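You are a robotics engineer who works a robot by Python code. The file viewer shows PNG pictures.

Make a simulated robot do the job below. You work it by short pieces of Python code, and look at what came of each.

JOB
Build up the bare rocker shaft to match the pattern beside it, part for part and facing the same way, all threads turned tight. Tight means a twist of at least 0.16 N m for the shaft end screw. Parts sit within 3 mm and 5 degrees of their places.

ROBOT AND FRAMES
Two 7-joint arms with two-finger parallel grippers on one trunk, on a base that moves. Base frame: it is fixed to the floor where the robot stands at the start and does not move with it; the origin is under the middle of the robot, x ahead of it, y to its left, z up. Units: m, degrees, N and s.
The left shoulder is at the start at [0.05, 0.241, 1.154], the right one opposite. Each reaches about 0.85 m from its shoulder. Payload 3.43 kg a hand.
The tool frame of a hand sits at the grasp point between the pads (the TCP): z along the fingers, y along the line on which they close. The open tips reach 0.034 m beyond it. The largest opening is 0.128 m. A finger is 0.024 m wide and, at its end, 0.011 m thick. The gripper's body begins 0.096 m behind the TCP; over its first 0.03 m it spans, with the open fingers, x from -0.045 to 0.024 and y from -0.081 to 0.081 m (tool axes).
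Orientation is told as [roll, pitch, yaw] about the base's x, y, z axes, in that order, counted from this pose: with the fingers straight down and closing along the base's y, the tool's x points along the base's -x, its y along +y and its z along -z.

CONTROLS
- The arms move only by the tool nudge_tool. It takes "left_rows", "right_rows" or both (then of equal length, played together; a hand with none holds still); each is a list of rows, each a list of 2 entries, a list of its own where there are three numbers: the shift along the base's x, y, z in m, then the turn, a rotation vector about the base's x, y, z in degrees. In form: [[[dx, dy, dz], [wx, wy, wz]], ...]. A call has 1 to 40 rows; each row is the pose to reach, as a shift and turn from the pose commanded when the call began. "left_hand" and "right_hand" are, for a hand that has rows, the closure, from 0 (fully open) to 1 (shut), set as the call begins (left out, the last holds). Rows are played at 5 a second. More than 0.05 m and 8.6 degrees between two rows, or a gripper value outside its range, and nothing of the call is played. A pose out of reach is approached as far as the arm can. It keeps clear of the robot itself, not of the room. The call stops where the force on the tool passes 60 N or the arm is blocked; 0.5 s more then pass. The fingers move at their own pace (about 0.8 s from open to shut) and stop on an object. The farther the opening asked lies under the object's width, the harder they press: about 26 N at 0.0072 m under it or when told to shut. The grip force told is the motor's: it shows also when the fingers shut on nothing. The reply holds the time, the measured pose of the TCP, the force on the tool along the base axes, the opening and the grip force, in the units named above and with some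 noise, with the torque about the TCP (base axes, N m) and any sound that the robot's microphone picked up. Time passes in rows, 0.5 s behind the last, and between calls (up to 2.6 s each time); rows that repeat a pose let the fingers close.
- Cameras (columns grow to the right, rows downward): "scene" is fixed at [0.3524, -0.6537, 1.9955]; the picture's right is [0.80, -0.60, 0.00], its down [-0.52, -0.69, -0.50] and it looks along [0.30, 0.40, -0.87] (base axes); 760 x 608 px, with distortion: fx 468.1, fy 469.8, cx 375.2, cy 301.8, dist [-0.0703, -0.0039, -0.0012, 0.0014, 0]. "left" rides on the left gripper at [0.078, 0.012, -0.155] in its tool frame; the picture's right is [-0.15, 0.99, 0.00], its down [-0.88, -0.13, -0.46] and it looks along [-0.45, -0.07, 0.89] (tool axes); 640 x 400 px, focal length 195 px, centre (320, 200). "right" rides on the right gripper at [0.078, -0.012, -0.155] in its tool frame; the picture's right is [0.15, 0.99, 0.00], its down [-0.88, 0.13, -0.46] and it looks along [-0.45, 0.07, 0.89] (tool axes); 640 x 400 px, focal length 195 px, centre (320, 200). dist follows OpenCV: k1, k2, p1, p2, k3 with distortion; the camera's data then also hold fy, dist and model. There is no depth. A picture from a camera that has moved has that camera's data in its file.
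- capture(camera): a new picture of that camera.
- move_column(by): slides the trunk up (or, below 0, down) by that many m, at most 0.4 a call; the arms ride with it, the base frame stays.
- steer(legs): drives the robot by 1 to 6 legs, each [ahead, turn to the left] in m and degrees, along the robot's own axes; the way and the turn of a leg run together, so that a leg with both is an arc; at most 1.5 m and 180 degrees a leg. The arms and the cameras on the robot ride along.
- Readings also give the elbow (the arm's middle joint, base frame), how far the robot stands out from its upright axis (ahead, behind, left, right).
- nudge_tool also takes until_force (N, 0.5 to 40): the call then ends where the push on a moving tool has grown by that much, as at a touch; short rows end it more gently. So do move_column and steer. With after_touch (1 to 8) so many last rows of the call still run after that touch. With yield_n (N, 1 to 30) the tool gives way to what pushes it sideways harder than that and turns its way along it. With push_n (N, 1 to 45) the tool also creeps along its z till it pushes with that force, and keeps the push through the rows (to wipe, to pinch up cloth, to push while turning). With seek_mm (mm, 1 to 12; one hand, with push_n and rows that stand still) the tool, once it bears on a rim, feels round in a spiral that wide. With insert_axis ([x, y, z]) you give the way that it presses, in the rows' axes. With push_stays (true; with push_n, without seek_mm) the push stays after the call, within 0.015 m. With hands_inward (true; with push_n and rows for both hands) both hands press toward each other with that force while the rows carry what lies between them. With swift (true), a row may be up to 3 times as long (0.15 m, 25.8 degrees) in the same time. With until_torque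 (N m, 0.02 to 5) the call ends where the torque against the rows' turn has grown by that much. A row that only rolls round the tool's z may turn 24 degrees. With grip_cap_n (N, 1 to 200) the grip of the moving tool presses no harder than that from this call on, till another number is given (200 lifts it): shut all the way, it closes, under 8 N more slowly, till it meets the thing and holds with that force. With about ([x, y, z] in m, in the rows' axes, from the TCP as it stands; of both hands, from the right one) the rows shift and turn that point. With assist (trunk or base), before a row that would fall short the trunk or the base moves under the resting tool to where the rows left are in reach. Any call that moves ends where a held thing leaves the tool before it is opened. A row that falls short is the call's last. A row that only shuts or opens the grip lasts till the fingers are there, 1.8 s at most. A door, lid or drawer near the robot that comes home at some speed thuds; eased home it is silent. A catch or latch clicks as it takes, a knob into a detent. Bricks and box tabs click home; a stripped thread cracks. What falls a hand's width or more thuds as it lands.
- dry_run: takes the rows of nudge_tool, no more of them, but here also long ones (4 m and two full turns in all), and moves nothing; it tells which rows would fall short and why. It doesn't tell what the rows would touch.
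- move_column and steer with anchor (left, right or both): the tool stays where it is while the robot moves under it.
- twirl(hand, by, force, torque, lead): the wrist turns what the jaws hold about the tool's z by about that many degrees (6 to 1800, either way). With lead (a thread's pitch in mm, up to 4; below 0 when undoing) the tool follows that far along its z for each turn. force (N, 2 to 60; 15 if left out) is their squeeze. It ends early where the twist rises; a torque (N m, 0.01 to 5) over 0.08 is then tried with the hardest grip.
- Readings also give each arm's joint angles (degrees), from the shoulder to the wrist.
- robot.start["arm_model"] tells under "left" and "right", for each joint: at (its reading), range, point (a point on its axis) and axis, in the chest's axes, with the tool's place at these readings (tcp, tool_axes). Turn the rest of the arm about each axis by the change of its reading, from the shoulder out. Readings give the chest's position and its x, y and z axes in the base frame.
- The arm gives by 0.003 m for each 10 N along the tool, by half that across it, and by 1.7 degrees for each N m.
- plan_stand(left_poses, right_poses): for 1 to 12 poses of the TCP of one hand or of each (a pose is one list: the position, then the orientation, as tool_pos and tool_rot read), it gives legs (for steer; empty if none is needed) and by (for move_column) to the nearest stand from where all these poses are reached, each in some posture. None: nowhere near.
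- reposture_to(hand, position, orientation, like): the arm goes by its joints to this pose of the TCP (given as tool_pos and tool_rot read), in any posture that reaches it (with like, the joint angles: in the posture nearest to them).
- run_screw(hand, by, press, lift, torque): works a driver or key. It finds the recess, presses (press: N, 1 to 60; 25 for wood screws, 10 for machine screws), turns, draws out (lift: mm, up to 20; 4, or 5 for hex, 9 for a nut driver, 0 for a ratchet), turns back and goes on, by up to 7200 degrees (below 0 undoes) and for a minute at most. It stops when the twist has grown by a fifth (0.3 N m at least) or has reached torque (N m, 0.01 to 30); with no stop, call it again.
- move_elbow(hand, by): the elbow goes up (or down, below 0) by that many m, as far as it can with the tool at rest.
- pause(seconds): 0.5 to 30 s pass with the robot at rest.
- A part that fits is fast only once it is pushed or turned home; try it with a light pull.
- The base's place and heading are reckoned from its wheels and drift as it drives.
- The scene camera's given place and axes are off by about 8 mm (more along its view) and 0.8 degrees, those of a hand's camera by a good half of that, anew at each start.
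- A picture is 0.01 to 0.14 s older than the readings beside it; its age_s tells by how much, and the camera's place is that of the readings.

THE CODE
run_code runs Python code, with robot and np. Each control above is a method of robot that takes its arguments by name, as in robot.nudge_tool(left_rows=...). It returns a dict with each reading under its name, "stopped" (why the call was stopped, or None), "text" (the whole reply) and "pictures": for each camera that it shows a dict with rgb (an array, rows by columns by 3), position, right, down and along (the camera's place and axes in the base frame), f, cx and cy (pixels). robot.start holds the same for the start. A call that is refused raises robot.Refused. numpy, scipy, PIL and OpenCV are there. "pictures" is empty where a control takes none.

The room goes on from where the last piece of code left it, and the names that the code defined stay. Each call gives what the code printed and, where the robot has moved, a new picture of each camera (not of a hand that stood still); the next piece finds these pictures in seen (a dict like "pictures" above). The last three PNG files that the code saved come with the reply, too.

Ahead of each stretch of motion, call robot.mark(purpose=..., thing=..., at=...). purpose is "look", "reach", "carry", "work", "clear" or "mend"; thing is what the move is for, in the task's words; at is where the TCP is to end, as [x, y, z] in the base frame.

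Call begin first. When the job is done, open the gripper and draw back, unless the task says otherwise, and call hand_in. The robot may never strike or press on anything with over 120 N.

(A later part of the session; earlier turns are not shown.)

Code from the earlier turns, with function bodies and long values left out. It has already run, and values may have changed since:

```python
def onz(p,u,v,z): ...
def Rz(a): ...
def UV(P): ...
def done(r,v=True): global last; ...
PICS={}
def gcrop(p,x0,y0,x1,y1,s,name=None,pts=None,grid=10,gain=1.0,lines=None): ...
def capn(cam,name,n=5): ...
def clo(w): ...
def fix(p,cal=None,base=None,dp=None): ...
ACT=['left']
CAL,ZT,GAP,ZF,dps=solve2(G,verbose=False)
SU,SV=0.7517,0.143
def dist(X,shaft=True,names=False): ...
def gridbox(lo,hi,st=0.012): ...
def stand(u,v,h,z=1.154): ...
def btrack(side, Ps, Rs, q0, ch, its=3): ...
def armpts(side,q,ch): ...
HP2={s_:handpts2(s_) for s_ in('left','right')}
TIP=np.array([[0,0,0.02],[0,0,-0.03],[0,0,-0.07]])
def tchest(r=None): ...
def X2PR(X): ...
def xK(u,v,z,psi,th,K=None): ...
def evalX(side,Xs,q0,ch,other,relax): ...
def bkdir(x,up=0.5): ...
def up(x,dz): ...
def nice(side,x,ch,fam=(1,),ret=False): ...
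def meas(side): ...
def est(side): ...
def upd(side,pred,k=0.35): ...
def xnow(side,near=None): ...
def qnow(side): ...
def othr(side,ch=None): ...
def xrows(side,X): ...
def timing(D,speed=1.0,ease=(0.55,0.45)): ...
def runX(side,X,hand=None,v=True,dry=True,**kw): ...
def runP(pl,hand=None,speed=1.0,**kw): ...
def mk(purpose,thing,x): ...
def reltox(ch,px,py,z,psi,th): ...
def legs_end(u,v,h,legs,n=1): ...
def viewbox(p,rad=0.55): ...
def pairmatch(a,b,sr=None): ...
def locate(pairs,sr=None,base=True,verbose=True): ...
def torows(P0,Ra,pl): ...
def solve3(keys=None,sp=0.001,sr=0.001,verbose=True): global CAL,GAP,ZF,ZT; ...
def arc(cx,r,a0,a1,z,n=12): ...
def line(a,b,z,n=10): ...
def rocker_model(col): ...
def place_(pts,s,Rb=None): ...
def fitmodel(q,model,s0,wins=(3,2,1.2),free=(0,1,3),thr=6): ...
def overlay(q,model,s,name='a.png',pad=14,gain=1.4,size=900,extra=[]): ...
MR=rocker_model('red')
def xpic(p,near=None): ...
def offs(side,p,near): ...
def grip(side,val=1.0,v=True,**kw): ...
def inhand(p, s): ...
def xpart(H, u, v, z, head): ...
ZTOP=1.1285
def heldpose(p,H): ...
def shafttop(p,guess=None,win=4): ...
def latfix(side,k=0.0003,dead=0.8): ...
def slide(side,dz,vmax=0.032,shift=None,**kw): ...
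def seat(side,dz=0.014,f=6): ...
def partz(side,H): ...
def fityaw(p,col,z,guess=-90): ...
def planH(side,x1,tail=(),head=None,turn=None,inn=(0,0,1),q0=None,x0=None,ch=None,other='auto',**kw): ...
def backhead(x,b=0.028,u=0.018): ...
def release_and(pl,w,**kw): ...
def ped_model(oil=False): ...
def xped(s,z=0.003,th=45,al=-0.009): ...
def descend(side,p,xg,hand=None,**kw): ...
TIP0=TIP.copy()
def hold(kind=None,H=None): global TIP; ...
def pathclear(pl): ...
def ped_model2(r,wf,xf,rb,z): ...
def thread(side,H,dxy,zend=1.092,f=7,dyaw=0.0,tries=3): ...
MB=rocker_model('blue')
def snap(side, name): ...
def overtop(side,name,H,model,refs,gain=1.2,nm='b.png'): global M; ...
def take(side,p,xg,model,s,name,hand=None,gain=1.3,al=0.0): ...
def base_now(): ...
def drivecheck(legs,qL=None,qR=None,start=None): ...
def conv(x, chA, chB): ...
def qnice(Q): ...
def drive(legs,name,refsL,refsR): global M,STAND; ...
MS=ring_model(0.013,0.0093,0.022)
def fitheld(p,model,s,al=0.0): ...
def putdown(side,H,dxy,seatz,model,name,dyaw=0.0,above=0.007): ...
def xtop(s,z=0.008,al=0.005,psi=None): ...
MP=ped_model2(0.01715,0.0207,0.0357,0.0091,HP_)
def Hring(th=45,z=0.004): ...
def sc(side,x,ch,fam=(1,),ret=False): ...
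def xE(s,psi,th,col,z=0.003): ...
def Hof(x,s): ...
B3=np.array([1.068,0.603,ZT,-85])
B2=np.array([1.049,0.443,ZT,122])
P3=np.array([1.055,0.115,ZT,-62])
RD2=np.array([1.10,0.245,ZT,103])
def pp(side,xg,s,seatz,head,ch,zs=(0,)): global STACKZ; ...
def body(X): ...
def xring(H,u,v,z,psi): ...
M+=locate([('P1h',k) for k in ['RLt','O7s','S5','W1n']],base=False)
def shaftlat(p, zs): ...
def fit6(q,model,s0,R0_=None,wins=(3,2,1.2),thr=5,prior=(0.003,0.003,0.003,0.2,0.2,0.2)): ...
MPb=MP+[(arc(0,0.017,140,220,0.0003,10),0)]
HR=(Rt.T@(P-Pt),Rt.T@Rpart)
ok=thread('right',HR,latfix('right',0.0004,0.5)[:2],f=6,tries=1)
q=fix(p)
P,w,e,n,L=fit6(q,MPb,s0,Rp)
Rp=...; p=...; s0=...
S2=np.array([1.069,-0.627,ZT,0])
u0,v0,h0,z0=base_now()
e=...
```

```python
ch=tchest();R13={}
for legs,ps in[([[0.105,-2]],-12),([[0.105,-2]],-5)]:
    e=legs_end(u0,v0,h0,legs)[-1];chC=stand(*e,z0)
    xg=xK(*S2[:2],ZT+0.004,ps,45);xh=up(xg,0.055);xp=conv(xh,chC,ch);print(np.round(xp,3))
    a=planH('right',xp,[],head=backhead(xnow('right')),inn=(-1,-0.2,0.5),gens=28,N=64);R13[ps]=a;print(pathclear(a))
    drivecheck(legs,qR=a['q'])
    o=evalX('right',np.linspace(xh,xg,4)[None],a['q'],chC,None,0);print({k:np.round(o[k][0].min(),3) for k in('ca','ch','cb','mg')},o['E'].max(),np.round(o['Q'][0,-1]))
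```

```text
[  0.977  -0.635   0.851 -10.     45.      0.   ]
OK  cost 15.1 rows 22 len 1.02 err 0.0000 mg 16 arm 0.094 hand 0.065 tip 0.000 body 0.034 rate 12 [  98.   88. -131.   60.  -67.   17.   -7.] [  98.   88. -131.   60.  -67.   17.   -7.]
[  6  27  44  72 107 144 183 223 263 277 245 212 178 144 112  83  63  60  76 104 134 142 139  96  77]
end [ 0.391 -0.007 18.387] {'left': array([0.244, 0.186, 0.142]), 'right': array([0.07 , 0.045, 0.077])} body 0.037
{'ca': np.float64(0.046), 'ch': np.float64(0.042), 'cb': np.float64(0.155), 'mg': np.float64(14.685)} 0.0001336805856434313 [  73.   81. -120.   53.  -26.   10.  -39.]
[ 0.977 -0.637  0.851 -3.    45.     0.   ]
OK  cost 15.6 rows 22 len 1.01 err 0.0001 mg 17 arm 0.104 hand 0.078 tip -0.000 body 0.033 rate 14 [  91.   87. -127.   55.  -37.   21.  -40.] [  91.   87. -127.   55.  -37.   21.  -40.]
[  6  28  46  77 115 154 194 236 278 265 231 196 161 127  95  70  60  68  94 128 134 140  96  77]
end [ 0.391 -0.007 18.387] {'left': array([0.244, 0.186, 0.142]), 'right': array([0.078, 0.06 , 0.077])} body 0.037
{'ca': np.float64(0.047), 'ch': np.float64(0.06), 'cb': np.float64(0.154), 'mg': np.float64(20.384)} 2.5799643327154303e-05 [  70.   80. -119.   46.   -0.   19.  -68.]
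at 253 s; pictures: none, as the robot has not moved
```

```python
a=R13[-5];xg=xK(*S2[:2],ZT+0.004,-5,45)
mk('reach','short spacer',xg)
release_and(a,0.044)
drivecheck(legs)
o=evalX('right',np.linspace(up(xg,0.055),xg,4)[None],qnow('right'),chC,None,0);print({k:np.round(o[k][0].min(),3) for k in('ca','ch','cb','mg')},o['E'].max(),np.round(o['Q'][0,-1]))
```

```text
t 259.0 stopped: None
right [ 0.9743 -0.6356  0.8533] [0.5, 44.7, -164.7] F [ 0.4 -0.3  0.5] M [-0.01, 0.0, -0.03] w 0.0437 g 0.1 q [  84.   88. -118.   56.  -44.   21.  -35.] el [ 0.56 -0.53  1.15]
base [0.2923, 0.0448, 38.1] chest z 1.1632 []
  q-pred [-7.  1.  9.  2. -7.  0.  5.]
end [ 0.391 -0.007 18.379] {'left': array([0.243, 0.186, 0.142]), 'right': array([0.079, 0.06 , 0.078])} body 0.037
{'ca': np.float64(0.046), 'ch': np.float64(0.06), 'cb': np.float64(0.154), 'mg': np.float64(29.122)} 1.9218424396841496e-05 [  65.   80. -113.   46.   -5.   19.  -65.]
at 259 s; pictures: scene, right
```

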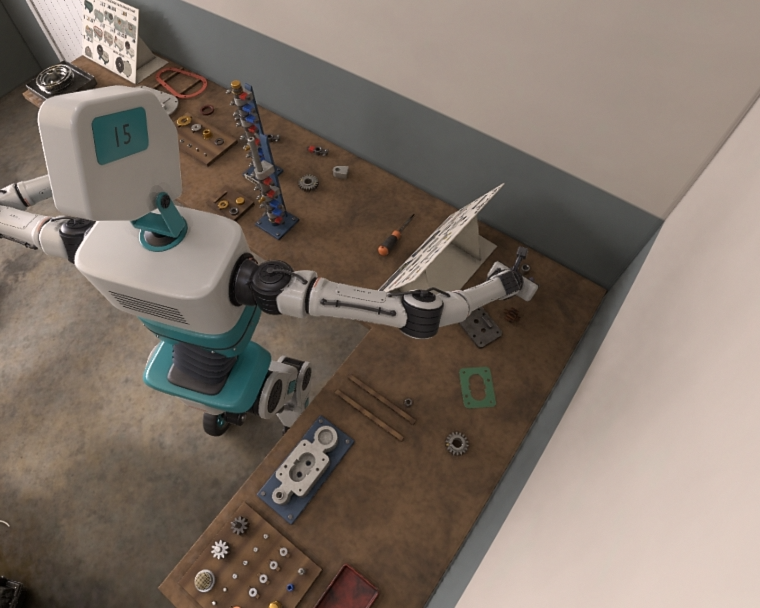

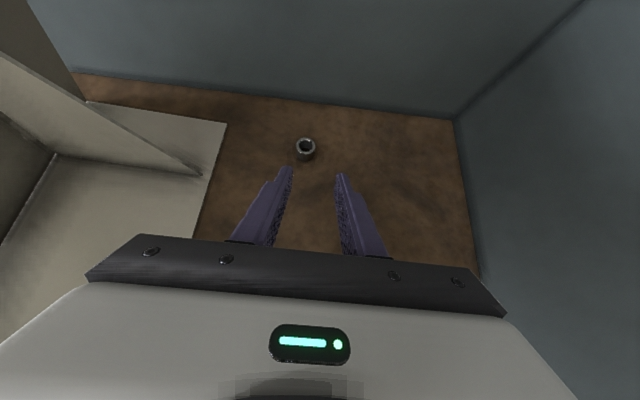

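```python
capn('left','PkL');M+=locate([('PkL',k) for k in ['L4b','W1h','RLh']],base=False)
drive(legs,'B4',['L4b','W1h','B2L','RLh'],['S1h','S3h','S3g'])
p=PICS['B4R'];s,e,n=fitmodel(fix(p),MS,S2,wins=(4,2,1.2),free=(0,1));print(s,e,n);overlay(fix(p),MS,s,gain=1.8)
print(xpic(p),xnow('right'))
```

```text
{('PkL', 'L4b'): (38, 0.19), ('PkL', 'W1h'): (12, 0.19), ('PkL', 'RLh'): (18, 0.25)}
PkL [ 1.8 -0.5 -0.3 -1.1 -0.9  0.1]
BASE [ 0.0027  0.0041 -0.6635]
t 260.6 stopped: None
left [0.6428 0.4634 0.9205] [0.0, 25.1, -144.5] F [ 0.3  0.9 -0.2] M [-0.02, -0.01, -0.03] w 0.0366 g 0.1 q [  67.   93.  -74.  134. -112.   65.   45.] el [0.27 0.53 1.17]
right [ 1.0476 -0.6273  0.8536] [0.5, 44.7, -166.9] F [0.1 0.1 0.3] M [0.01, -0.02, 0.01] w 0.0437 g 0.0 q [  84.   88. -118.   56.  -44.   21.  -34.] el [ 0.63 -0.51  1.15]
base [0.3708, 0.1092, 36.0] chest z 1.1636 []
{('B4L', 'L4b'): (84, 0.14), ('B4L', 'W1h'): (55, 0.15), ('B4L', 'B2L'): (68, 0.15), ('B4L', 'RLh'): (55, 0.13), ('B4R', 'S1h'): (21, 0.18), ('B4R', 'S3h'): (22, 0.18), ('B4R', 'S3g'): (20, 1.43)}
B4L [ 0.1 -0.9 -0.7 -1.6  0.1  0.4]
B4R [-0.1  0.9 -0.9  1.   0.1 -1. ]
BASE [ 0.0046  0.0035 -0.5783]
base [ 0.39  -0.01  18.363  1.164] stands out [0.475, 0.28, 0.615, 0.837]
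[ 1.0693 -0.6269  0.7613  0.    ] 0.12 71
[ 1.0511 -0.6268  0.8528 -5.0338 44.6983  0.34  ] [ 1.0505 -0.6273  0.8536 -5.0032 44.6964  0.3768]
at 261 s; pictures: scene, right, left, a.png
```

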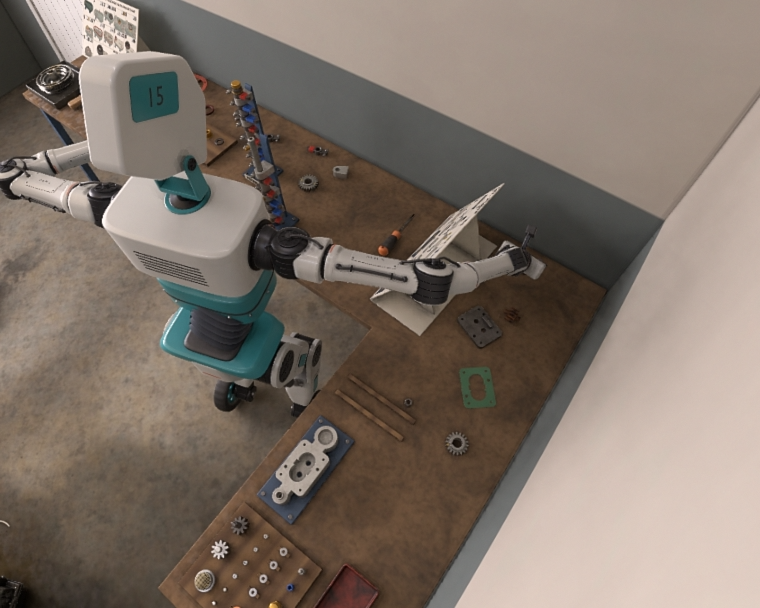

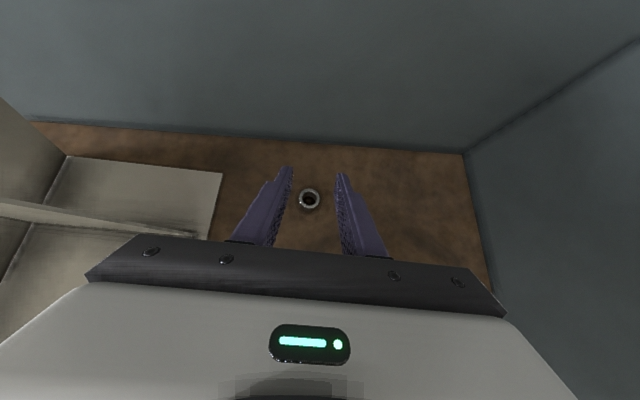

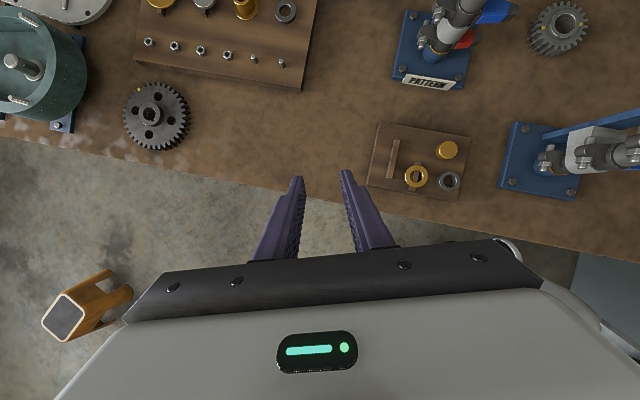

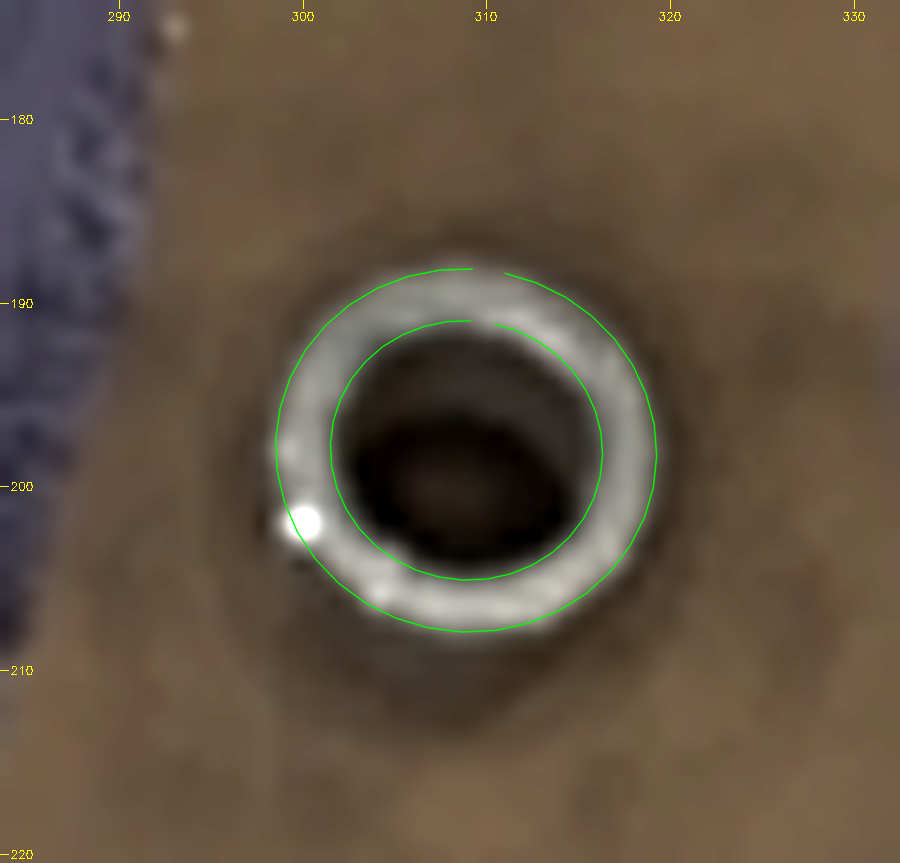

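```python
xg=xK(s[0],s[1],ZT+0.0035,-5,45)
HR=take('right',p,xg,MS,s,'S2g',gain=1.8)
from scipy.optimize import minimize
u0,v0,h0,z0=base_now();ZG=np.array([0.432,0.20,-5])
BB=gridbox([-0.28,-0.21,0],[0.13,0.21,0.001],0.41)
BB=np.array([[0.13,0.2,0],[0.13,-0.2,0],[-0.26,0.2,0],[-0.26,-0.2,0]])
def bclear(tr):
    tr=np.array(tr);c,s_=np.cos(np.radians(tr[:,2]))[:,None],np.sin(np.radians(tr[:,2]))[:,None]
    U=tr[:,:1]+c*BB[:,0]-s_*BB[:,1];V=tr[:,1:2]+s_*BB[:,0]+c*BB[:,1]
    return np.minimum(0.622-U,V+0.353).min(1)
sols=[]
rs=np.random.RandomState(0)
for n_,sg in[(2,(-1,1)),(3,(-1,1,1)),(3,(-1,-1,1)),(4,(-1,-1,1,1))]:
    best=None
    for k in range(12):
        x0_=np.c_[np.array(sg)*rs.uniform(0.1,0.35,n_),rs.uniform(-0.5,0.5,n_)].ravel()
        L_=lambda x:[[a,b*100] for a,b in x.reshape(-1,2)]
        cost=lambda x:np.sqrt(x.reshape(-1,2)[:,0]**2+(0.6*x.reshape(-1,2)[:,1])**2+1e-6).sum()
        r=minimize(cost,x0_,method='SLSQP',constraints=[dict(type='eq',fun=lambda x:(np.array(legs_end(u0,v0,h0,L_(x))[-1])-ZG)*[1,1,0.01]),dict(type='ineq',fun=lambda x:bclear(legs_end(u0,v0,h0,L_(x),6))-0.036)])
        if r.success and(best is None or r.fun<best.fun):best=r
    if best is not None:print(n_,round(best.fun,3),np.round(L_(best.x),3).tolist(),np.round(legs_end(u0,v0,h0,L_(best.x)),2).tolist());sols.append(L_(best.x))
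```

```text
t 263.5 stopped: None
right [ 1.0556 -0.6253  0.7964] [0.0, 44.9, -167.2] F [ 0.3  0.1 -0.2] M [0.01, -0.01, 0.0] w 0.0248 g 26.2 q [  64.   80. -110.   47.   -7.   18.  -63.] el [ 0.67 -0.49  1.13]
base [0.3712, 0.1094, 36.0] chest z 1.1636 []
held [ 1.0695 -0.6267  0.7613  0.    ] 0.23 62 in tool [-0.0147 -0.0003  0.0347] yaw-psi 5.0
3 1.351 [[-0.06, -93.766], [-0.359, 27.61], [0.294, 42.797]] [[0.34, 0.02, -75.41], [0.17, 0.33, -47.8], [0.43, 0.2, -5.0]]
3 1.351 [[-0.06, -93.787], [-0.358, 27.622], [0.294, 42.807]] [[0.34, 0.02, -75.43], [0.17, 0.33, -47.81], [0.43, 0.2, -5.0]]
4 1.233 [[-0.086, -27.503], [-0.233, 29.455], [0.336, 33.056], [0.103, -58.367]] [[0.31, -0.02, -9.14], [0.08, -0.04, 20.31], [0.34, 0.16, 53.37], [0.43, 0.2, -5.0]]
at 264 s; pictures: scene, right, a.png
```

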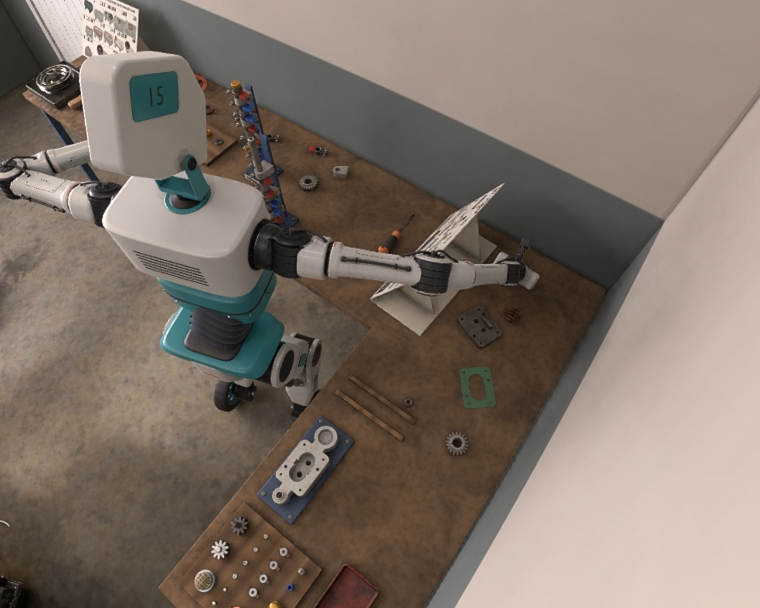

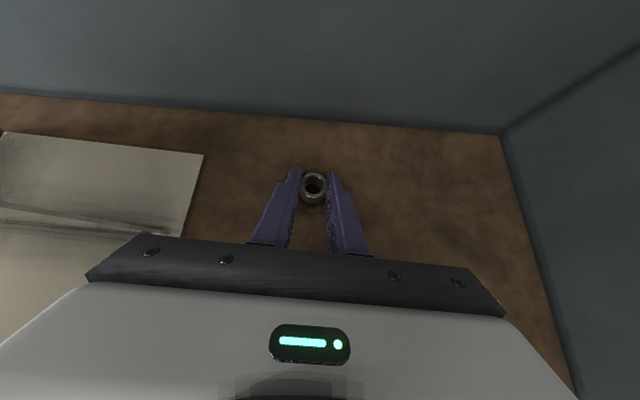

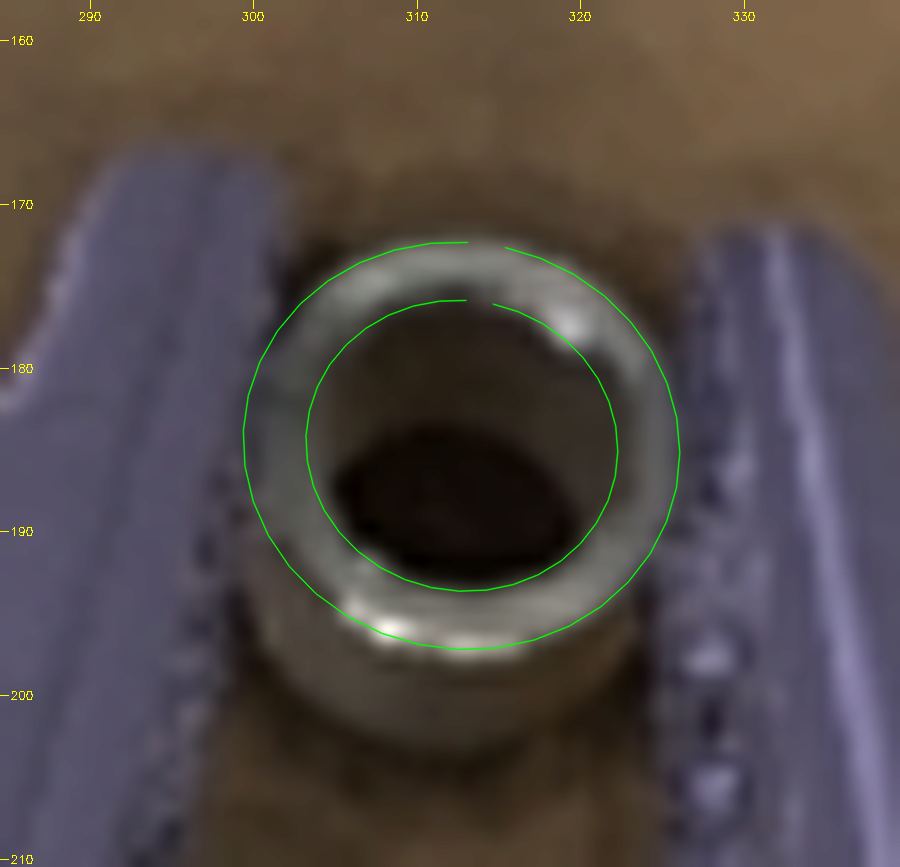

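```python
hold()
for k,nm,md,g in[('BLh','B3',MB,B3),('BLh','B2',MB,B2),('R3h','P3',MP,P3),('R3h','RD2',MR,RD2),('R3g','P3',MP,P3),('R3s','RD2',MR,RD2),('RLh','B3',MB,B3),('RLh','B2',MB,B2)]:
    print(k,nm,*fitmodel(fix(PICS[k]),md,g,wins=(4,2.5,1.5,1.2)))
for v_ in(0.12,0.16,0.20):
    for h_ in(-5,3,10):
        ch=stand(0.432,v_,h_,1.16);STACKZ=1.032
        print(v_,h_,'sp2',round(float(min(sc('right',xK(SU,SV,z,90,45),ch) for z in(1.036,1.147))),1),'b3',[pp('left',xE(B3,5,th,'blue'),B3,1.014,-90,ch) for th in(20,27)],'b2',[pp('left',xE(B2,32,th,'blue'),B2,1.054,-90,ch) for th in(5,)],'p3',[pp('right',xtop(P3,psi=ps),P3,1.072,0,ch) for ps in(-62,)],'r2',[pp('right',xE(RD2,13,th,'red'),RD2,1.096,-90,ch) for th in(25,30,35)])
STACKZ=1.014
q=fix(PICS['B4L']);print('stool',[UV(onz(q,*a,0)) for a in[(112,273),(131,293),(108,305)]],UV(onz(q,80,310,0.3)))
q=fix(PICS['R3t']);print('clutter',[UV(onz(q,*a,0)) for a in[(104,90),(75,140),(110,122),(100,155),(140,66),(60,185)]])
```

```text
BLh B3 [  1.0691   0.603    0.7613 -80.812 ] 0.27 94
BLh B2 [  1.0477   0.4426   0.7613 120.4391] 0.29 95
R3h P3 [  1.0555   0.1147   0.7613 -62.8969] 0.2 78
R3h RD2 [  1.0995   0.2437   0.7613 106.83  ] 0.22 83
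R3g P3 [  1.0541   0.1141   0.7613 -62.9202] 0.28 78
R3s RD2 [  1.0981   0.2459   0.7613 104.7569] 0.24 93
RLh B3 [  1.0692   0.6027   0.7613 -81.3317] 0.29 99
RLh B2 [  1.0482   0.4426   0.7613 122.1491] 0.22 90
0.12 -5 sp2 1.2 b3 [(2.1, 1.0), (2.2, 0.7)] b2 [(0.9, 1.5)] p3 [(-1.0, 1.5)] r2 [(-1.0, 0.8), (-1.0, 0.5), (-1.0, 0.2)]
0.12 3 sp2 0.7 b3 [(1.3, 1.0), (2.0, 0.8)] b2 [(0.7, 1.6)] p3 [(-1.0, 1.7)] r2 [(-1.0, 1.1), (-0.5, 0.9), (0.2, 0.6)]
0.12 10 sp2 0.3 b3 [(0.4, 1.0), (1.2, 0.8)] b2 [(0.3, 1.5)] p3 [(0.7, 1.6)] r2 [(0.5, 1.3), (0.6, 1.1), (0.3, 0.9)]
0.16 -5 sp2 1.1 b3 [(2.4, 1.0), (2.2, 0.8)] b2 [(1.0, 1.6)] p3 [(-1.0, 1.7)] r2 [(-1.0, 0.9), (-1.0, 0.6), (-0.5, 0.3)]
0.16 3 sp2 0.6 b3 [(1.7, 1.0), (2.2, 0.7)] b2 [(0.9, 1.5)] p3 [(0.2, 1.6)] r2 [(-0.3, 1.1), (0.2, 0.9), (0.3, 0.6)]
0.16 10 sp2 0.2 b3 [(0.9, 1.0), (1.7, 0.5)] b2 [(0.4, 1.0)] p3 [(1.2, 1.6)] r2 [(0.8, 1.2), (0.6, 1.0), (0.3, 0.8)]
0.2 -5 sp2 1.0 b3 [(2.4, 1.0), (2.2, 1.0)] b2 [(1.2, 1.6)] p3 [(-1.0, 1.6)] r2 [(-1.0, 0.9), (-0.7, 0.7), (-0.2, 0.4)]
0.2 3 sp2 0.6 b3 [(2.1, 1.0), (2.2, 0.7)] b2 [(1.0, 1.0)] p3 [(0.6, 1.6)] r2 [(0.2, 1.1), (0.4, 0.8), (0.3, 0.6)]
0.2 10 sp2 0.2 b3 [(1.2, 0.6), (2.0, 0.3)] b2 [(0.4, 0.5)] p3 [(1.2, 1.4)] r2 [(0.8, 1.1), (0.6, 1.0), (0.3, 0.8)]
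stool [array([-0.0764,  1.6739,  0.    ]), array([-0.1724,  1.5354,  0.    ]), array([-0.2789,  1.6706,  0.    ])] [-0.0767  1.4656  0.3   ]
clutter [array([-0.8998,  1.1281,  0.    ]), array([-0.8957,  0.6807,  0.    ]), array([-0.7445,  0.8635,  0.    ]), array([-0.6969,  0.5982,  0.    ]), array([-0.7485,  1.4165,  0.    ]), array([-0.8316,  0.3532,  0.    ])]
at 264 s; pictures: none, as the robot has not moved
```

```python
ZG=np.array([0.432,0.155,-3]);chZ=stand(*ZG,z0);ch=tchest()
def cloud(side,q_,tip):
    c0=stand(0,0,0,z0);sh,el,wr,P,R=armpts(side,q_,c0);t=np.linspace(0,1,5)[:,None]
    arm=np.vstack([sh+(el[0]-sh)*t[2:],el[0]+(wr[0]-el[0])*t,wr[0]+(P[0]-wr[0])*0.25]);hp=P[0]+HP2[side][::3]@R[0].T;tp=P[0]+tip@R[0].T
    return np.vstack([arm,hp,tp]),np.r_[[0.055]*len(arm),[0.005]*len(hp),[0.02]*len(tp)]
def aclear(tr,cl):
    tr=np.array(tr);X,rad=cl;c,s_=np.cos(np.radians(tr[:,2]))[:,None],np.sin(np.radians(tr[:,2]))[:,None]
    Y=np.stack([tr[:,:1]+c*X[:,0]-s_*X[:,1],tr[:,1:2]+s_*X[:,0]+c*X[:,1],np.broadcast_to(X[:,2],(len(tr),len(X)))],-1)
    return (dist(Y)-rad).min(1)
hold('ring',HR);tipR=TIP.copy();res={}
for nm,xz in[('low',[0.70,-0.14,1.17,85,45,0]),('high',[0.73,-0.06,1.25,90,45,0])]:
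    xp=conv(xz,chZ,ch)
    a=planH('right',xp,[],head=np.array([0,0,0.035]),inn=(0,-1,-0.2),gens=16,minin=0.01)
    cR,cL=cloud('right',a['q'],tipR),cloud('left',qnow('left'),TIP0+[0,0,0.014]);cl=(np.vstack([cR[0],cL[0]]),np.r_[cR[1],cL[1]])
    for n_,sg in[(4,(-1,-1,1,1))]:
        best=None
        for k in range(8):
            x0_=np.c_[np.array(sg)*rs.uniform(0.12,0.35,n_),np.array([-0.25,0.05,0.3,-0.3])+rs.uniform(-0.15,0.15,n_)].ravel()
            cost=lambda x:np.sqrt(x.reshape(-1,2)[:,0]**2+(0.6*x.reshape(-1,2)[:,1])**2+1e-6).sum()
            def ineq(x):
                tr=legs_end(u0,v0,h0,L_(x),6);return np.r_[bclear(tr)-0.036,aclear(tr,cl)-0.07]
            r=minimize(cost,x0_,method='SLSQP',constraints=[dict(type='eq',fun=lambda x:(np.array(legs_end(u0,v0,h0,L_(x))[-1])-ZG)*[1,1,0.01]),dict(type='ineq',fun=ineq)],options=dict(maxiter=40))
            if r.success and(best is None or r.fun<best.fun):best=r
        if best is not None:print(nm,round(best.fun,3),np.round(L_(best.x),3).tolist(),np.round(legs_end(u0,v0,h0,L_(best.x)),2).tolist());res[nm]=(a,L_(best.x))
        else:print(nm,'none',aclear([(u0,v0,h0),ZG],cl))
```

```text
OK  cost 10.3 rows 16 len 0.72 err 0.0000 mg 19 arm 0.086 hand 0.068 tip 0.001 body 0.113 rate 9 [ 94.  94. -58. 117. -34.  94. -47.] [ 94.  94. -58. 117. -34.  94. -47.]
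BAD cost 101.9 rows 32 len 0.77 err 0.1898 mg 0 arm 0.053 hand 0.048 tip 0.004 body 0.104 rate 24 [-14. 147. -58. 124.  37.  83. 172.] [-14. 147. -58. 124.  37.  83. 172.]
low none [0.1096 0.0544]
OK  cost 11.5 rows 18 len 0.82 err 0.0000 mg 21 arm 0.088 hand 0.071 tip 0.000 body 0.100 rate 10 [107.  69. -58. 109. -36.  94. -30.] [107.  69. -58. 109. -36.  94. -30.]
BAD cost 116.7 rows 31 len 0.90 err 0.2394 mg 0 arm 0.081 hand 0.043 tip 0.002 body 0.068 rate 24 [  1. 147. -38. 144.  56.  58. 172.] [  1. 147. -38. 144.  56.  58. 172.]
high none [0.1096 0.0544]
at 264 s; pictures: none, as the robot has not moved
```

```python
def aclear(tr,cl):
    tr=np.array(tr);X,rad=cl;c,s_=np.cos(np.radians(tr[:,2]))[:,None],np.sin(np.radians(tr[:,2]))[:,None]
    Y=np.stack([tr[:,:1]+c*X[:,0]-s_*X[:,1],tr[:,1:2]+s_*X[:,0]+c*X[:,1],np.broadcast_to(X[:,2],(len(tr),len(X)))],-1)
    D=dist(Y,names=True);D['tray2']=D['tray2']+0.03
    return (np.min(list(D.values()),0)-rad).min(1)
for nm,xz in[('low',[0.70,-0.14,1.17,85,45,0]),('high',[0.73,-0.06,1.25,90,45,0])]:
    xp=conv(xz,chZ,ch)
    a=planH('right',xp,[],head=np.array([0,0,0.035]),inn=(0,-1,-0.2),gens=16,minin=0.01,turn=0)
    cR,cL=cloud('right',a['q'],tipR),cloud('left',qnow('left'),TIP0+[0,0,0.014]);cl=(np.vstack([cR[0],cL[0]]),np.r_[cR[1],cL[1]])
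    for n_,sg in[(4,(-1,-1,1,1))]:
        best=None
        for k in range(8):
            x0_=np.c_[np.array(sg)*rs.uniform(0.12,0.35,n_),np.array([-0.25,0.05,0.3,-0.3])+rs.uniform(-0.15,0.15,n_)].ravel()
            cost=lambda x:np.sqrt(x.reshape(-1,2)[:,0]**2+(0.6*x.reshape(-1,2)[:,1])**2+1e-6).sum()
            def ineq(x):
                tr=legs_end(u0,v0,h0,L_(x),6);return np.r_[bclear(tr)-0.036,aclear(tr,cl)-0.07]
            r=minimize(cost,x0_,method='SLSQP',constraints=[dict(type='eq',fun=lambda x:(np.array(legs_end(u0,v0,h0,L_(x))[-1])-ZG)*[1,1,0.01]),dict(type='ineq',fun=ineq)],options=dict(maxiter=40))
            if r.success and(best is None or r.fun<best.fun):best=r
        if best is not None:print(nm,round(best.fun,3),np.round(L_(best.x),3).tolist(),np.round(legs_end(u0,v0,h0,L_(best.x)),2).tolist());res[nm]=(a,L_(best.x))
        else:print(nm,'none',aclear([(u0,v0,h0),ZG],cl))
```

```text
OK  cost 10.3 rows 16 len 0.72 err 0.0000 mg 19 arm 0.086 hand 0.068 tip 0.001 body 0.113 rate 9 [ 94.  94. -58. 117. -34.  94. -47.] [ 94.  94. -58. 117. -34.  94. -47.]
low none [0.1096 0.0544]
OK  cost 11.5 rows 18 len 0.82 err 0.0000 mg 21 arm 0.088 hand 0.071 tip 0.000 body 0.100 rate 10 [107.  69. -58. 109. -36.  94. -30.] [107.  69. -58. 109. -36.  94. -30.]
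high none [0.1096 0.0544]
at 264 s; pictures: none, as the robot has not moved
```

```python
X,rad=cl;Y=X@Rz(ZG[2]).T+[ZG[0],ZG[1],0];D=dist(Y,names=True)
for k,v in D.items():
    i=(v-rad).argmin();print(k,round((v-rad)[i],3),np.round(Y[i],3))
print(conv(xnow('left'),ch,chZ))
```

```text
table 0.11 [0.855 0.503 0.89 ]
wall 0.295 [0.87  0.49  1.097]
pattern 0.054 [0.817 0.424 1.018]
card 0.173 [ 0.573 -0.378  1.21 ]
tray2 0.066 [0.855 0.503 0.89 ]
gearbox 0.305 [0.514 0.703 1.168]
pump 0.387 [ 0.521 -0.233  1.187]
shaft 0.167 [ 0.728 -0.031  1.215]
[ 0.8414  0.5032  0.92   -3.6626 25.0089  0.0143]
at 264 s; pictures: none, as the robot has not moved
```

```python
B3=np.array([1.0691,0.6028,ZT,-81.]);B2=np.array([1.048,0.4426,ZT,121.5]);P3=np.array([1.055,0.1145,ZT,-62.9]);RD2=np.array([1.099,0.2445,ZT,106.])
xzL=np.array([0.85,0.61,0.92,9,22,0.]);xpL=conv(xzL,chZ,ch);xl0=xnow('left');DL=np.linspace(xl0,xpL,30)
hold();oL=evalX('left',DL[None,::3],qnow('left'),ch,None,0);qL=btrack('left',*X2PR(DL[None]),qnow('left'),ch)[0][0,-1];print(xpL,np.round(qL),oL['mg'].min())
hold('ring',HR);res={}
for nm,xz in[('low',[0.70,-0.14,1.17,85,45,0]),('high',[0.73,-0.06,1.25,90,45,0])]:
    xp=conv(xz,chZ,ch)
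    a=planH('right',xp,[],head=np.array([0,0,0.035]),inn=(0,-1,-0.2),gens=16,minin=0.01,turn=0)
    cR,cL=cloud('right',a['q'],tipR),cloud('left',qL,TIP0+[0,0,0.014]);cl=(np.vstack([cR[0],cL[0]]),np.r_[cR[1],cL[1]])
    for n_,sg in[(4,(-1,-1,1,1))]:
        best=None
        for k in range(8):
            x0_=np.c_[np.array(sg)*rs.uniform(0.12,0.35,n_),np.array([-0.25,0.05,0.3,-0.3])+rs.uniform(-0.15,0.15,n_)].ravel()
            cost=lambda x:np.sqrt(x.reshape(-1,2)[:,0]**2+(0.6*x.reshape(-1,2)[:,1])**2+1e-6).sum()
            def ineq(x):
                tr=legs_end(u0,v0,h0,L_(x),6);return np.r_[bclear(tr)-0.036,aclear(tr,cl)-0.07]
            r=minimize(cost,x0_,method='SLSQP',constraints=[dict(type='eq',fun=lambda x:(np.array(legs_end(u0,v0,h0,L_(x))[-1])-ZG)*[1,1,0.01]),dict(type='ineq',fun=ineq)],options=dict(maxiter=40))
            if r.success and(best is None or r.fun<best.fun):best=r
        if best is not None:print(nm,round(best.fun,3),np.round(L_(best.x),3).tolist(),np.round(legs_end(u0,v0,h0,L_(best.x)),2).tolist());res[nm]=(a,L_(best.x))
        else:print(nm,'none',aclear([(u0,v0,h0),ZG],cl))
```

```text
[ 0.6138  0.566   0.92   30.3581 22.      0.    ] [  67.   99.  -74.  121. -104.   64.   38.] 9.922555036783535
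OK  cost 10.3 rows 16 len 0.72 err 0.0000 mg 19 arm 0.086 hand 0.068 tip 0.001 body 0.113 rate 9 [ 94.  94. -58. 117. -34.  94. -47.] [ 94.  94. -58. 117. -34.  94. -47.]
low 1.106 [[-0.166, -26.724], [-0.156, 28.238], [0.207, 28.625], [0.214, -51.497]] [[0.23, -0.02, -8.37], [0.07, -0.04, 19.87], [0.24, 0.08, 48.5], [0.43, 0.15, -3.0]]
OK  cost 11.5 rows 18 len 0.82 err 0.0000 mg 21 arm 0.088 hand 0.071 tip 0.000 body 0.100 rate 10 [107.  69. -58. 109. -36.  94. -30.] [107.  69. -58. 109. -36.  94. -30.]
high 1.079 [[-0.145, -23.975], [-0.138, 24.928], [0.251, 32.226], [0.135, -54.538]] [[0.25, -0.03, -5.62], [0.11, -0.04, 19.31], [0.31, 0.1, 51.54], [0.43, 0.15, -3.0]]
at 264 s; pictures: none, as the robot has not moved
```

```python
def run2(XL,XR,hl=None,hr=None,**kw):
    assert len(XL)==len(XR)
    rl,el_=xrows('left',XL);rr,er_=xrows('right',XR)
    d=robot.dry_run(left_rows=rl,right_rows=rr)
    if 'every row is in reach' not in d['text']:print('DRY:',d['text']);raise RuntimeError('not run')
    a_=dict(left_rows=rl,right_rows=rr)
    if hl is not None:a_['left_hand']=float(hl)
    if hr is not None:a_['right_hand']=float(hr)
    ACT[:]=['left','right'];r=done(robot.nudge_tool(**a_,**kw));ok=r['stopped'] is None
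    upd('left',el_ if ok else None);upd('right',er_ if ok else None);return r
def smooth(x0,x1,n):
    t=np.linspace(0,1,n+1)[1:,None];return x0+(x1-x0)*(3*t*t-2*t**3)
a,legs=res['low'];a=planH('right',conv([0.70,-0.14,1.17,85,45,0],chZ,ch),[],head=np.array([0,0,0.035]),inn=(0,-1,-0.2),gens=28,N=64,minin=0.01,turn=0)
print(pathclear(a));assert a['ok']
XR=timing(a['D']);XL=smooth(xl0,xpL,len(XR))
mk('carry','short spacer',xK(SU,SV,1.036,90,45))
r=run2(XL,XR,hl=clo(0.114))
legs=[[round(float(s_),3),round(float(t_),1)] for s_,t_ in legs];print(legs);drivecheck(legs)
```

```text
OK  cost 10.0 rows 16 len 0.72 err 0.0000 mg 19 arm 0.087 hand 0.069 tip 0.000 body 0.113 rate 9 [ 96.  93. -60. 117. -34.  94. -47.] [ 96.  93. -60. 117. -34.  94. -47.]
[ 26  69 106 115 113 101  75  60  62  69  85 108 135 164 194 225 258 274]
t 268.2 stopped: None
left [0.6129 0.5653 0.9216] [0.2, 21.9, -132.1] F [-0.1 -0.2 -0.6] M [-0.01, 0.0, -0.02] w 0.1145 g 0.0 q [  64.  100.  -71.  121. -103.   64.   38.] el [0.24 0.52 1.18]
right [ 0.7451 -0.1853  1.1702] [0.3, 44.9, -55.6] F [ 0.4  0.2 -0.9] M [-0.02, 0.02, 0.01] w 0.0248 g 25.9 q [ 89.  93. -52. 117. -34.  94. -46.] el [ 0.61 -0.52  1.17]
base [0.3712, 0.1094, 36.0] chest z 1.1587 []
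[[-0.166, -26.7], [-0.156, 28.2], [0.207, 28.6], [0.214, -51.5]]
end [ 0.433  0.155 -3.042] {'left': array([0.183, 0.131, 0.067]), 'right': array([0.133, 0.089, 0.091])} body 0.036
at 268 s; pictures: scene, right, left
```

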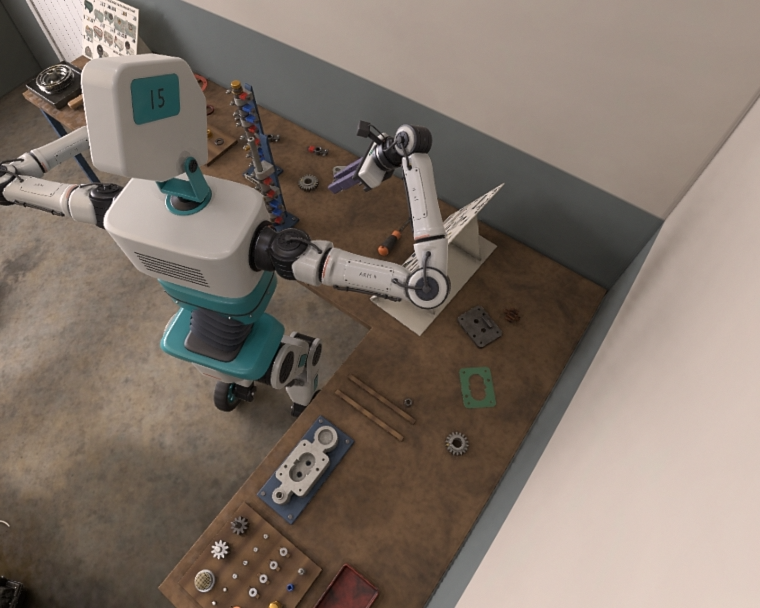

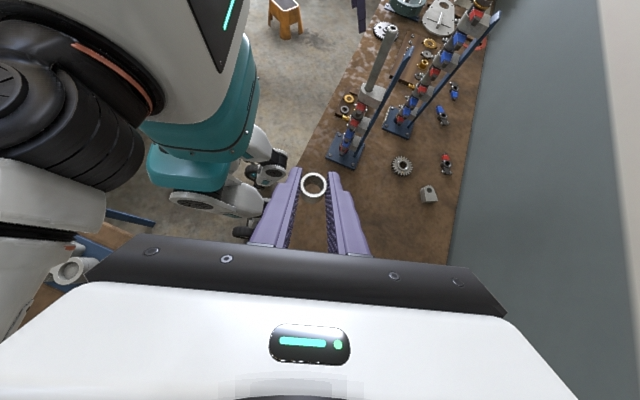

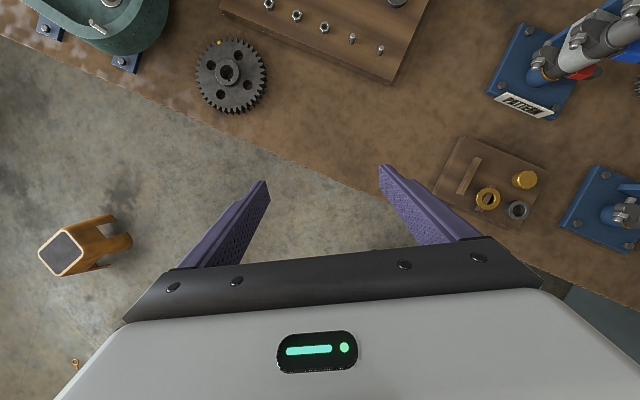

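```python
capn('right','PkR');M+=locate([('PkR',k) for k in ['R4t','S3t','R3t','R3s']],base=False)
mk('reach','blue rocker',xE(B3,9,20,'blue'))
drive(legs,'B5',['L4b','BLh','RLh','B4L'],['R4t','S3t','R3t','PkR'])
print(xnow('left'),xnow('right'))
```

```text
{('PkR', 'R4t'): (10, 0.26), ('PkR', 'S3t'): (13, 0.3), ('PkR', 'R3t'): (13, 0.36), ('PkR', 'R3s'): (12, 1.26)}
PkR [ 0.1 -1.2 -0.7 -1.   0.1 -0.2]
BASE [ 0.0046  0.0035 -0.5783]
t 275.5 stopped: None
left [0.8456 0.604  0.9197] [0.1, 21.9, -153.5] F [ 0.2 -0.1  0. ] M [0.0, 0.01, 0.0] w 0.1145 g 0.1 q [  64.  100.  -71.  121. -103.   64.   38.] el [0.48 0.7  1.18]
right [ 0.69   -0.1411  1.1697] [0.1, 44.9, -77.8] F [-0.1 -0.3  0.2] M [-0.02, 0.0, -0.01] w 0.0248 g 25.9 q [ 88.  93. -51. 117. -34.  94. -46.] el [ 0.44 -0.4   1.17]
base [0.3575, 0.272, 13.9] chest z 1.1576 []
{('B5L', 'L4b'): (49, 0.13), ('B5L', 'BLh'): (59, 0.1), ('B5L', 'RLh'): (39, 0.18), ('B5L', 'B4L'): (20, 0.17), ('B5R', 'R4t'): (20, 0.14), ('B5R', 'S3t'): (25, 0.21), ('B5R', 'R3t'): (24, 0.17), ('B5R', 'PkR'): (113, 0.17)}
B5L [-1.  -0.1 -0.1 -1.2  0.8 -0.1]
B5R [ 1.   0.1 -1.  -0.6 -0.4 -0.5]
BASE [ 0.0074 -0.0008  0.0343]
base [ 0.425  0.152 -2.984  1.158] stands out [0.43, 0.28, 0.61, 0.611]
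[ 0.8407  0.6078  0.9195  9.334  21.9804  0.0535] [ 0.6921 -0.1387  1.1702 85.0338 44.8996  0.0574]
at 275 s; pictures: scene, right, left
```

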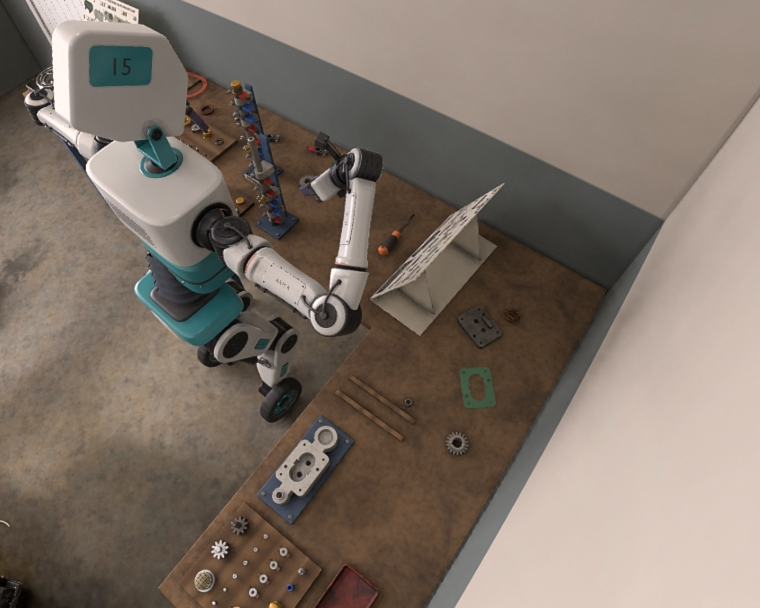

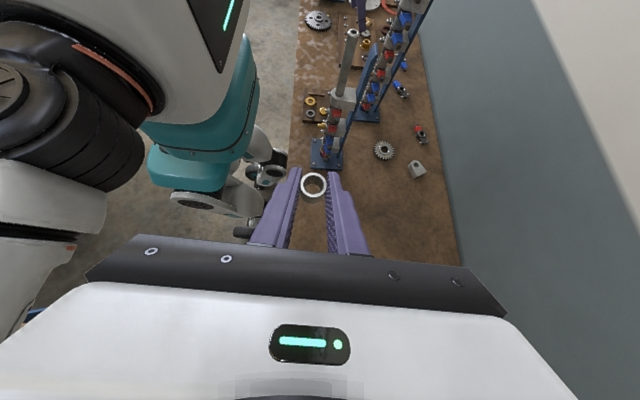

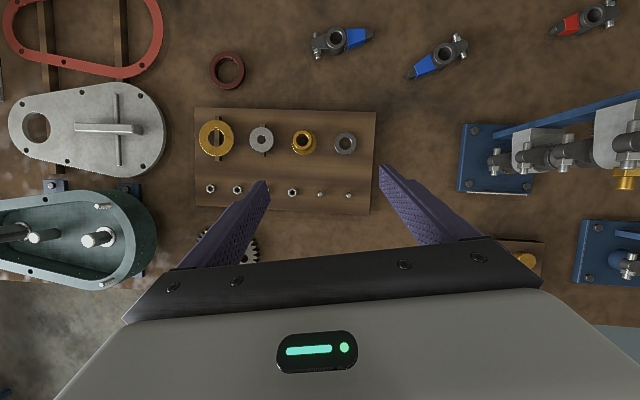

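```python
print(MB[1][0][0],MB[0][0][0])
gcrop(PICS['W1m'],20,20,180,150,6,'a.png',gain=1.4)
gcrop(PICS['B5L'],300,15,480,90,6,'b.png',gain=1.6)
gcrop(PICS['W1m'],30,160,110,245,11,'c.png',gain=1.6)
p=PICS['B5L']
for nm,g in(('B3',B3),('B2',B2)):print(nm,*fitmodel(fix(p),MB,g,wins=(3,2,1.2)))
```

```text
[0.019  0.0111 0.015 ] [0.0093 0.     0.017 ]
B3 [  1.0689   0.6028   0.7613 -79.6582] 0.22 98
B2 [  1.048    0.4426   0.7613 120.2886] 0.18 96
at 275 s; pictures: a.png, b.png, c.png
```

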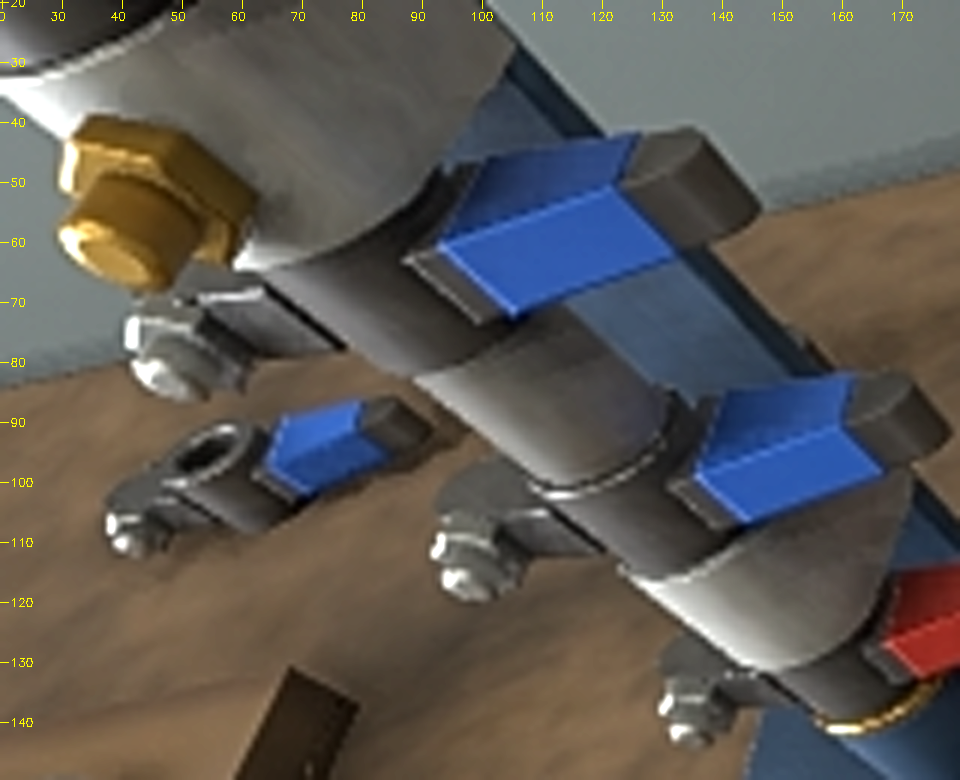

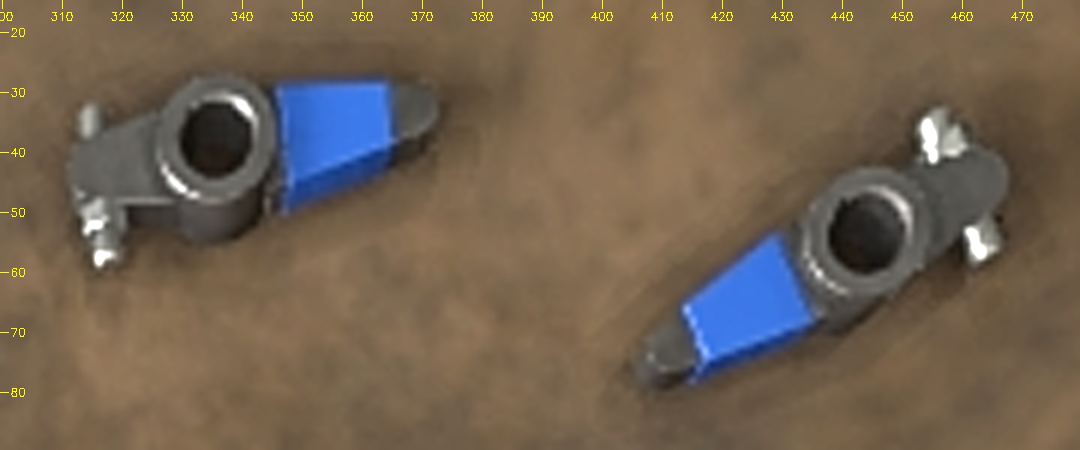

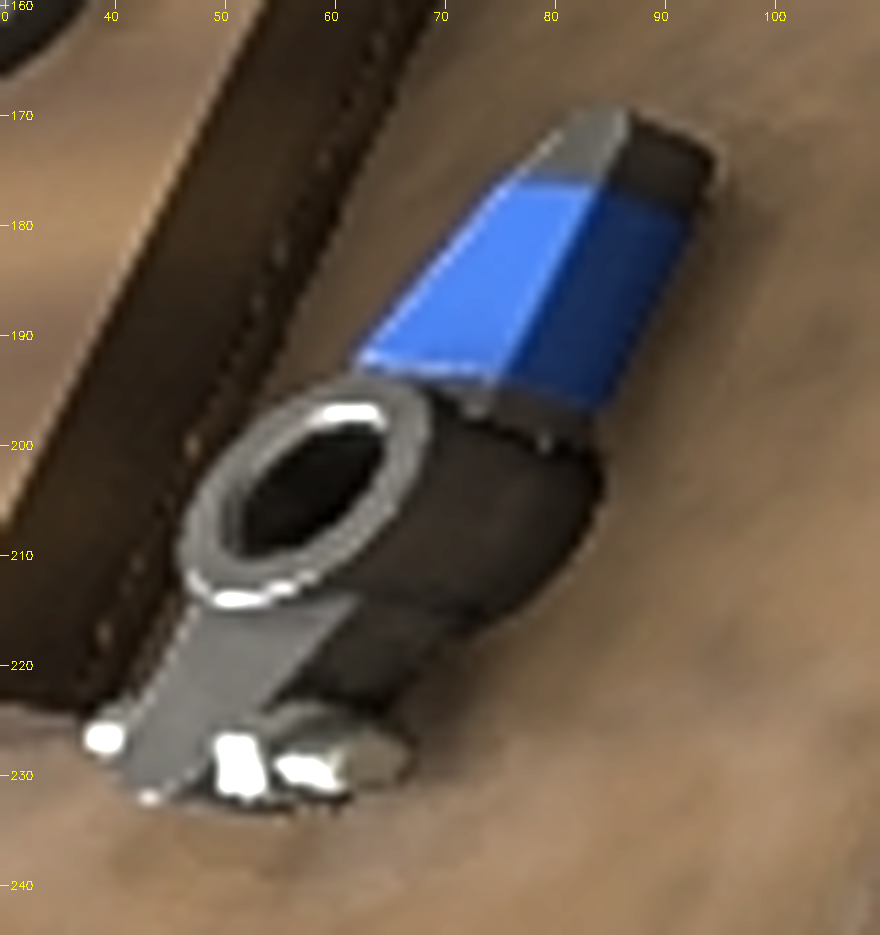

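```python
def wide(w):
    global TIP
    TIP=np.vstack([TIP]+[[[x,sg*(w/2+t),z] for x in(-0.012,0.012) for sg in(-1,1)] for t,z in((0.011,0.03),(0.02,-0.01),(0.028,-0.06))])
B3[3]=-80.5;B2[3]=120.8
hold();wide(0.114);STACKZ=1.014
xg=xE(B3,B3[3]+90,20,'blue',z=0.002)
a=planH('left',up(xg,0.04),[xg],out=(1,0,0),gens=20,minout=0.03,minin=0.02);print(pathclear(a))
Hq=Hof(xg,B3);hold('rocker',Hq);wide(0.0945)
c=planH('left',xpart(Hq,SU,SV,ZTOP+0.014,-90),[xpart(Hq,SU,SV,1.014,-90)],head=np.array([0,0,0.035]),inn=(-0.3,1,0.7),q0=a['qend'],x0=xg,gens=24);print(pathclear(c));print(np.round(c['o']['Q'][::3]));print({k:np.round(c['o'][k],3) for k in('ca','ch','cb')})
```

```text
OK  cost 3.7 rows 5 len 0.25 err 0.0000 mg 25 arm 0.104 hand 0.057 tip -0.000 body 0.126 rate 15 [  68.   54.  -71.   64. -110.   67.   23.] [  64.   52.  -72.   60. -110.   62.   22.]
[76 72 68 61 61 61 47]
OK  cost 17.0 rows 20 len 0.83 err 0.0000 mg 10 arm 0.051 hand 0.023 tip 0.000 body 0.050 rate 13 [126.  11. -73. 107. -69. 104. 103.] [115.  11. -85. 122. -82.  93. 114.]
[ 26  68  82 108 129 119  98  77  66  67  68  66  61  65  71  81  91  72  55  39  23  14]
[[  69.   59.  -68.   69. -105.   68.   20.]
 [  72.   71.  -59.   80.  -85.   73.    9.]
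 [  78.   73.  -52.   81.  -69.   86.    2.]
 [  88.   67.  -47.   82.  -60.   97.    5.]
 [  97.   58.  -46.   91.  -59.  100.   16.]
 [ 109.   45.  -53.  108.  -68.   98.   42.]
 [ 121.   27.  -64.  112.  -72.  103.   76.]
 [ 126.   11.  -73.  107.  -69.  104.  103.]
 [ 115.   11.  -85.  122.  -82.   93.  114.]]
{'ca': array([0.133, 0.151, 0.169, 0.185, 0.198, 0.21 , 0.218, 0.224, 0.227, 0.228, 0.224, 0.219, 0.215, 0.213, 0.216, 0.217, 0.208, 0.203, 0.2  , 0.194, 0.182,
       0.169, 0.128, 0.088, 0.051]), 'ch': array([0.073, 0.094, 0.114, 0.13 , 0.14 , 0.145, 0.155, 0.168, 0.182, 0.192, 0.194, 0.19 , 0.18 , 0.169, 0.162, 0.166, 0.178, 0.188, 0.175, 0.165, 0.156,
       0.147, 0.108, 0.065, 0.023]), 'cb': array([0.135, 0.141, 0.145, 0.148, 0.15 , 0.15 , 0.15 , 0.149, 0.147, 0.145, 0.142, 0.139, 0.135, 0.131, 0.125, 0.111, 0.093, 0.081, 0.067, 0.057, 0.052,
       0.05 , 0.051, 0.051, 0.05 ])}
at 275 s; pictures: none, as the robot has not moved
```

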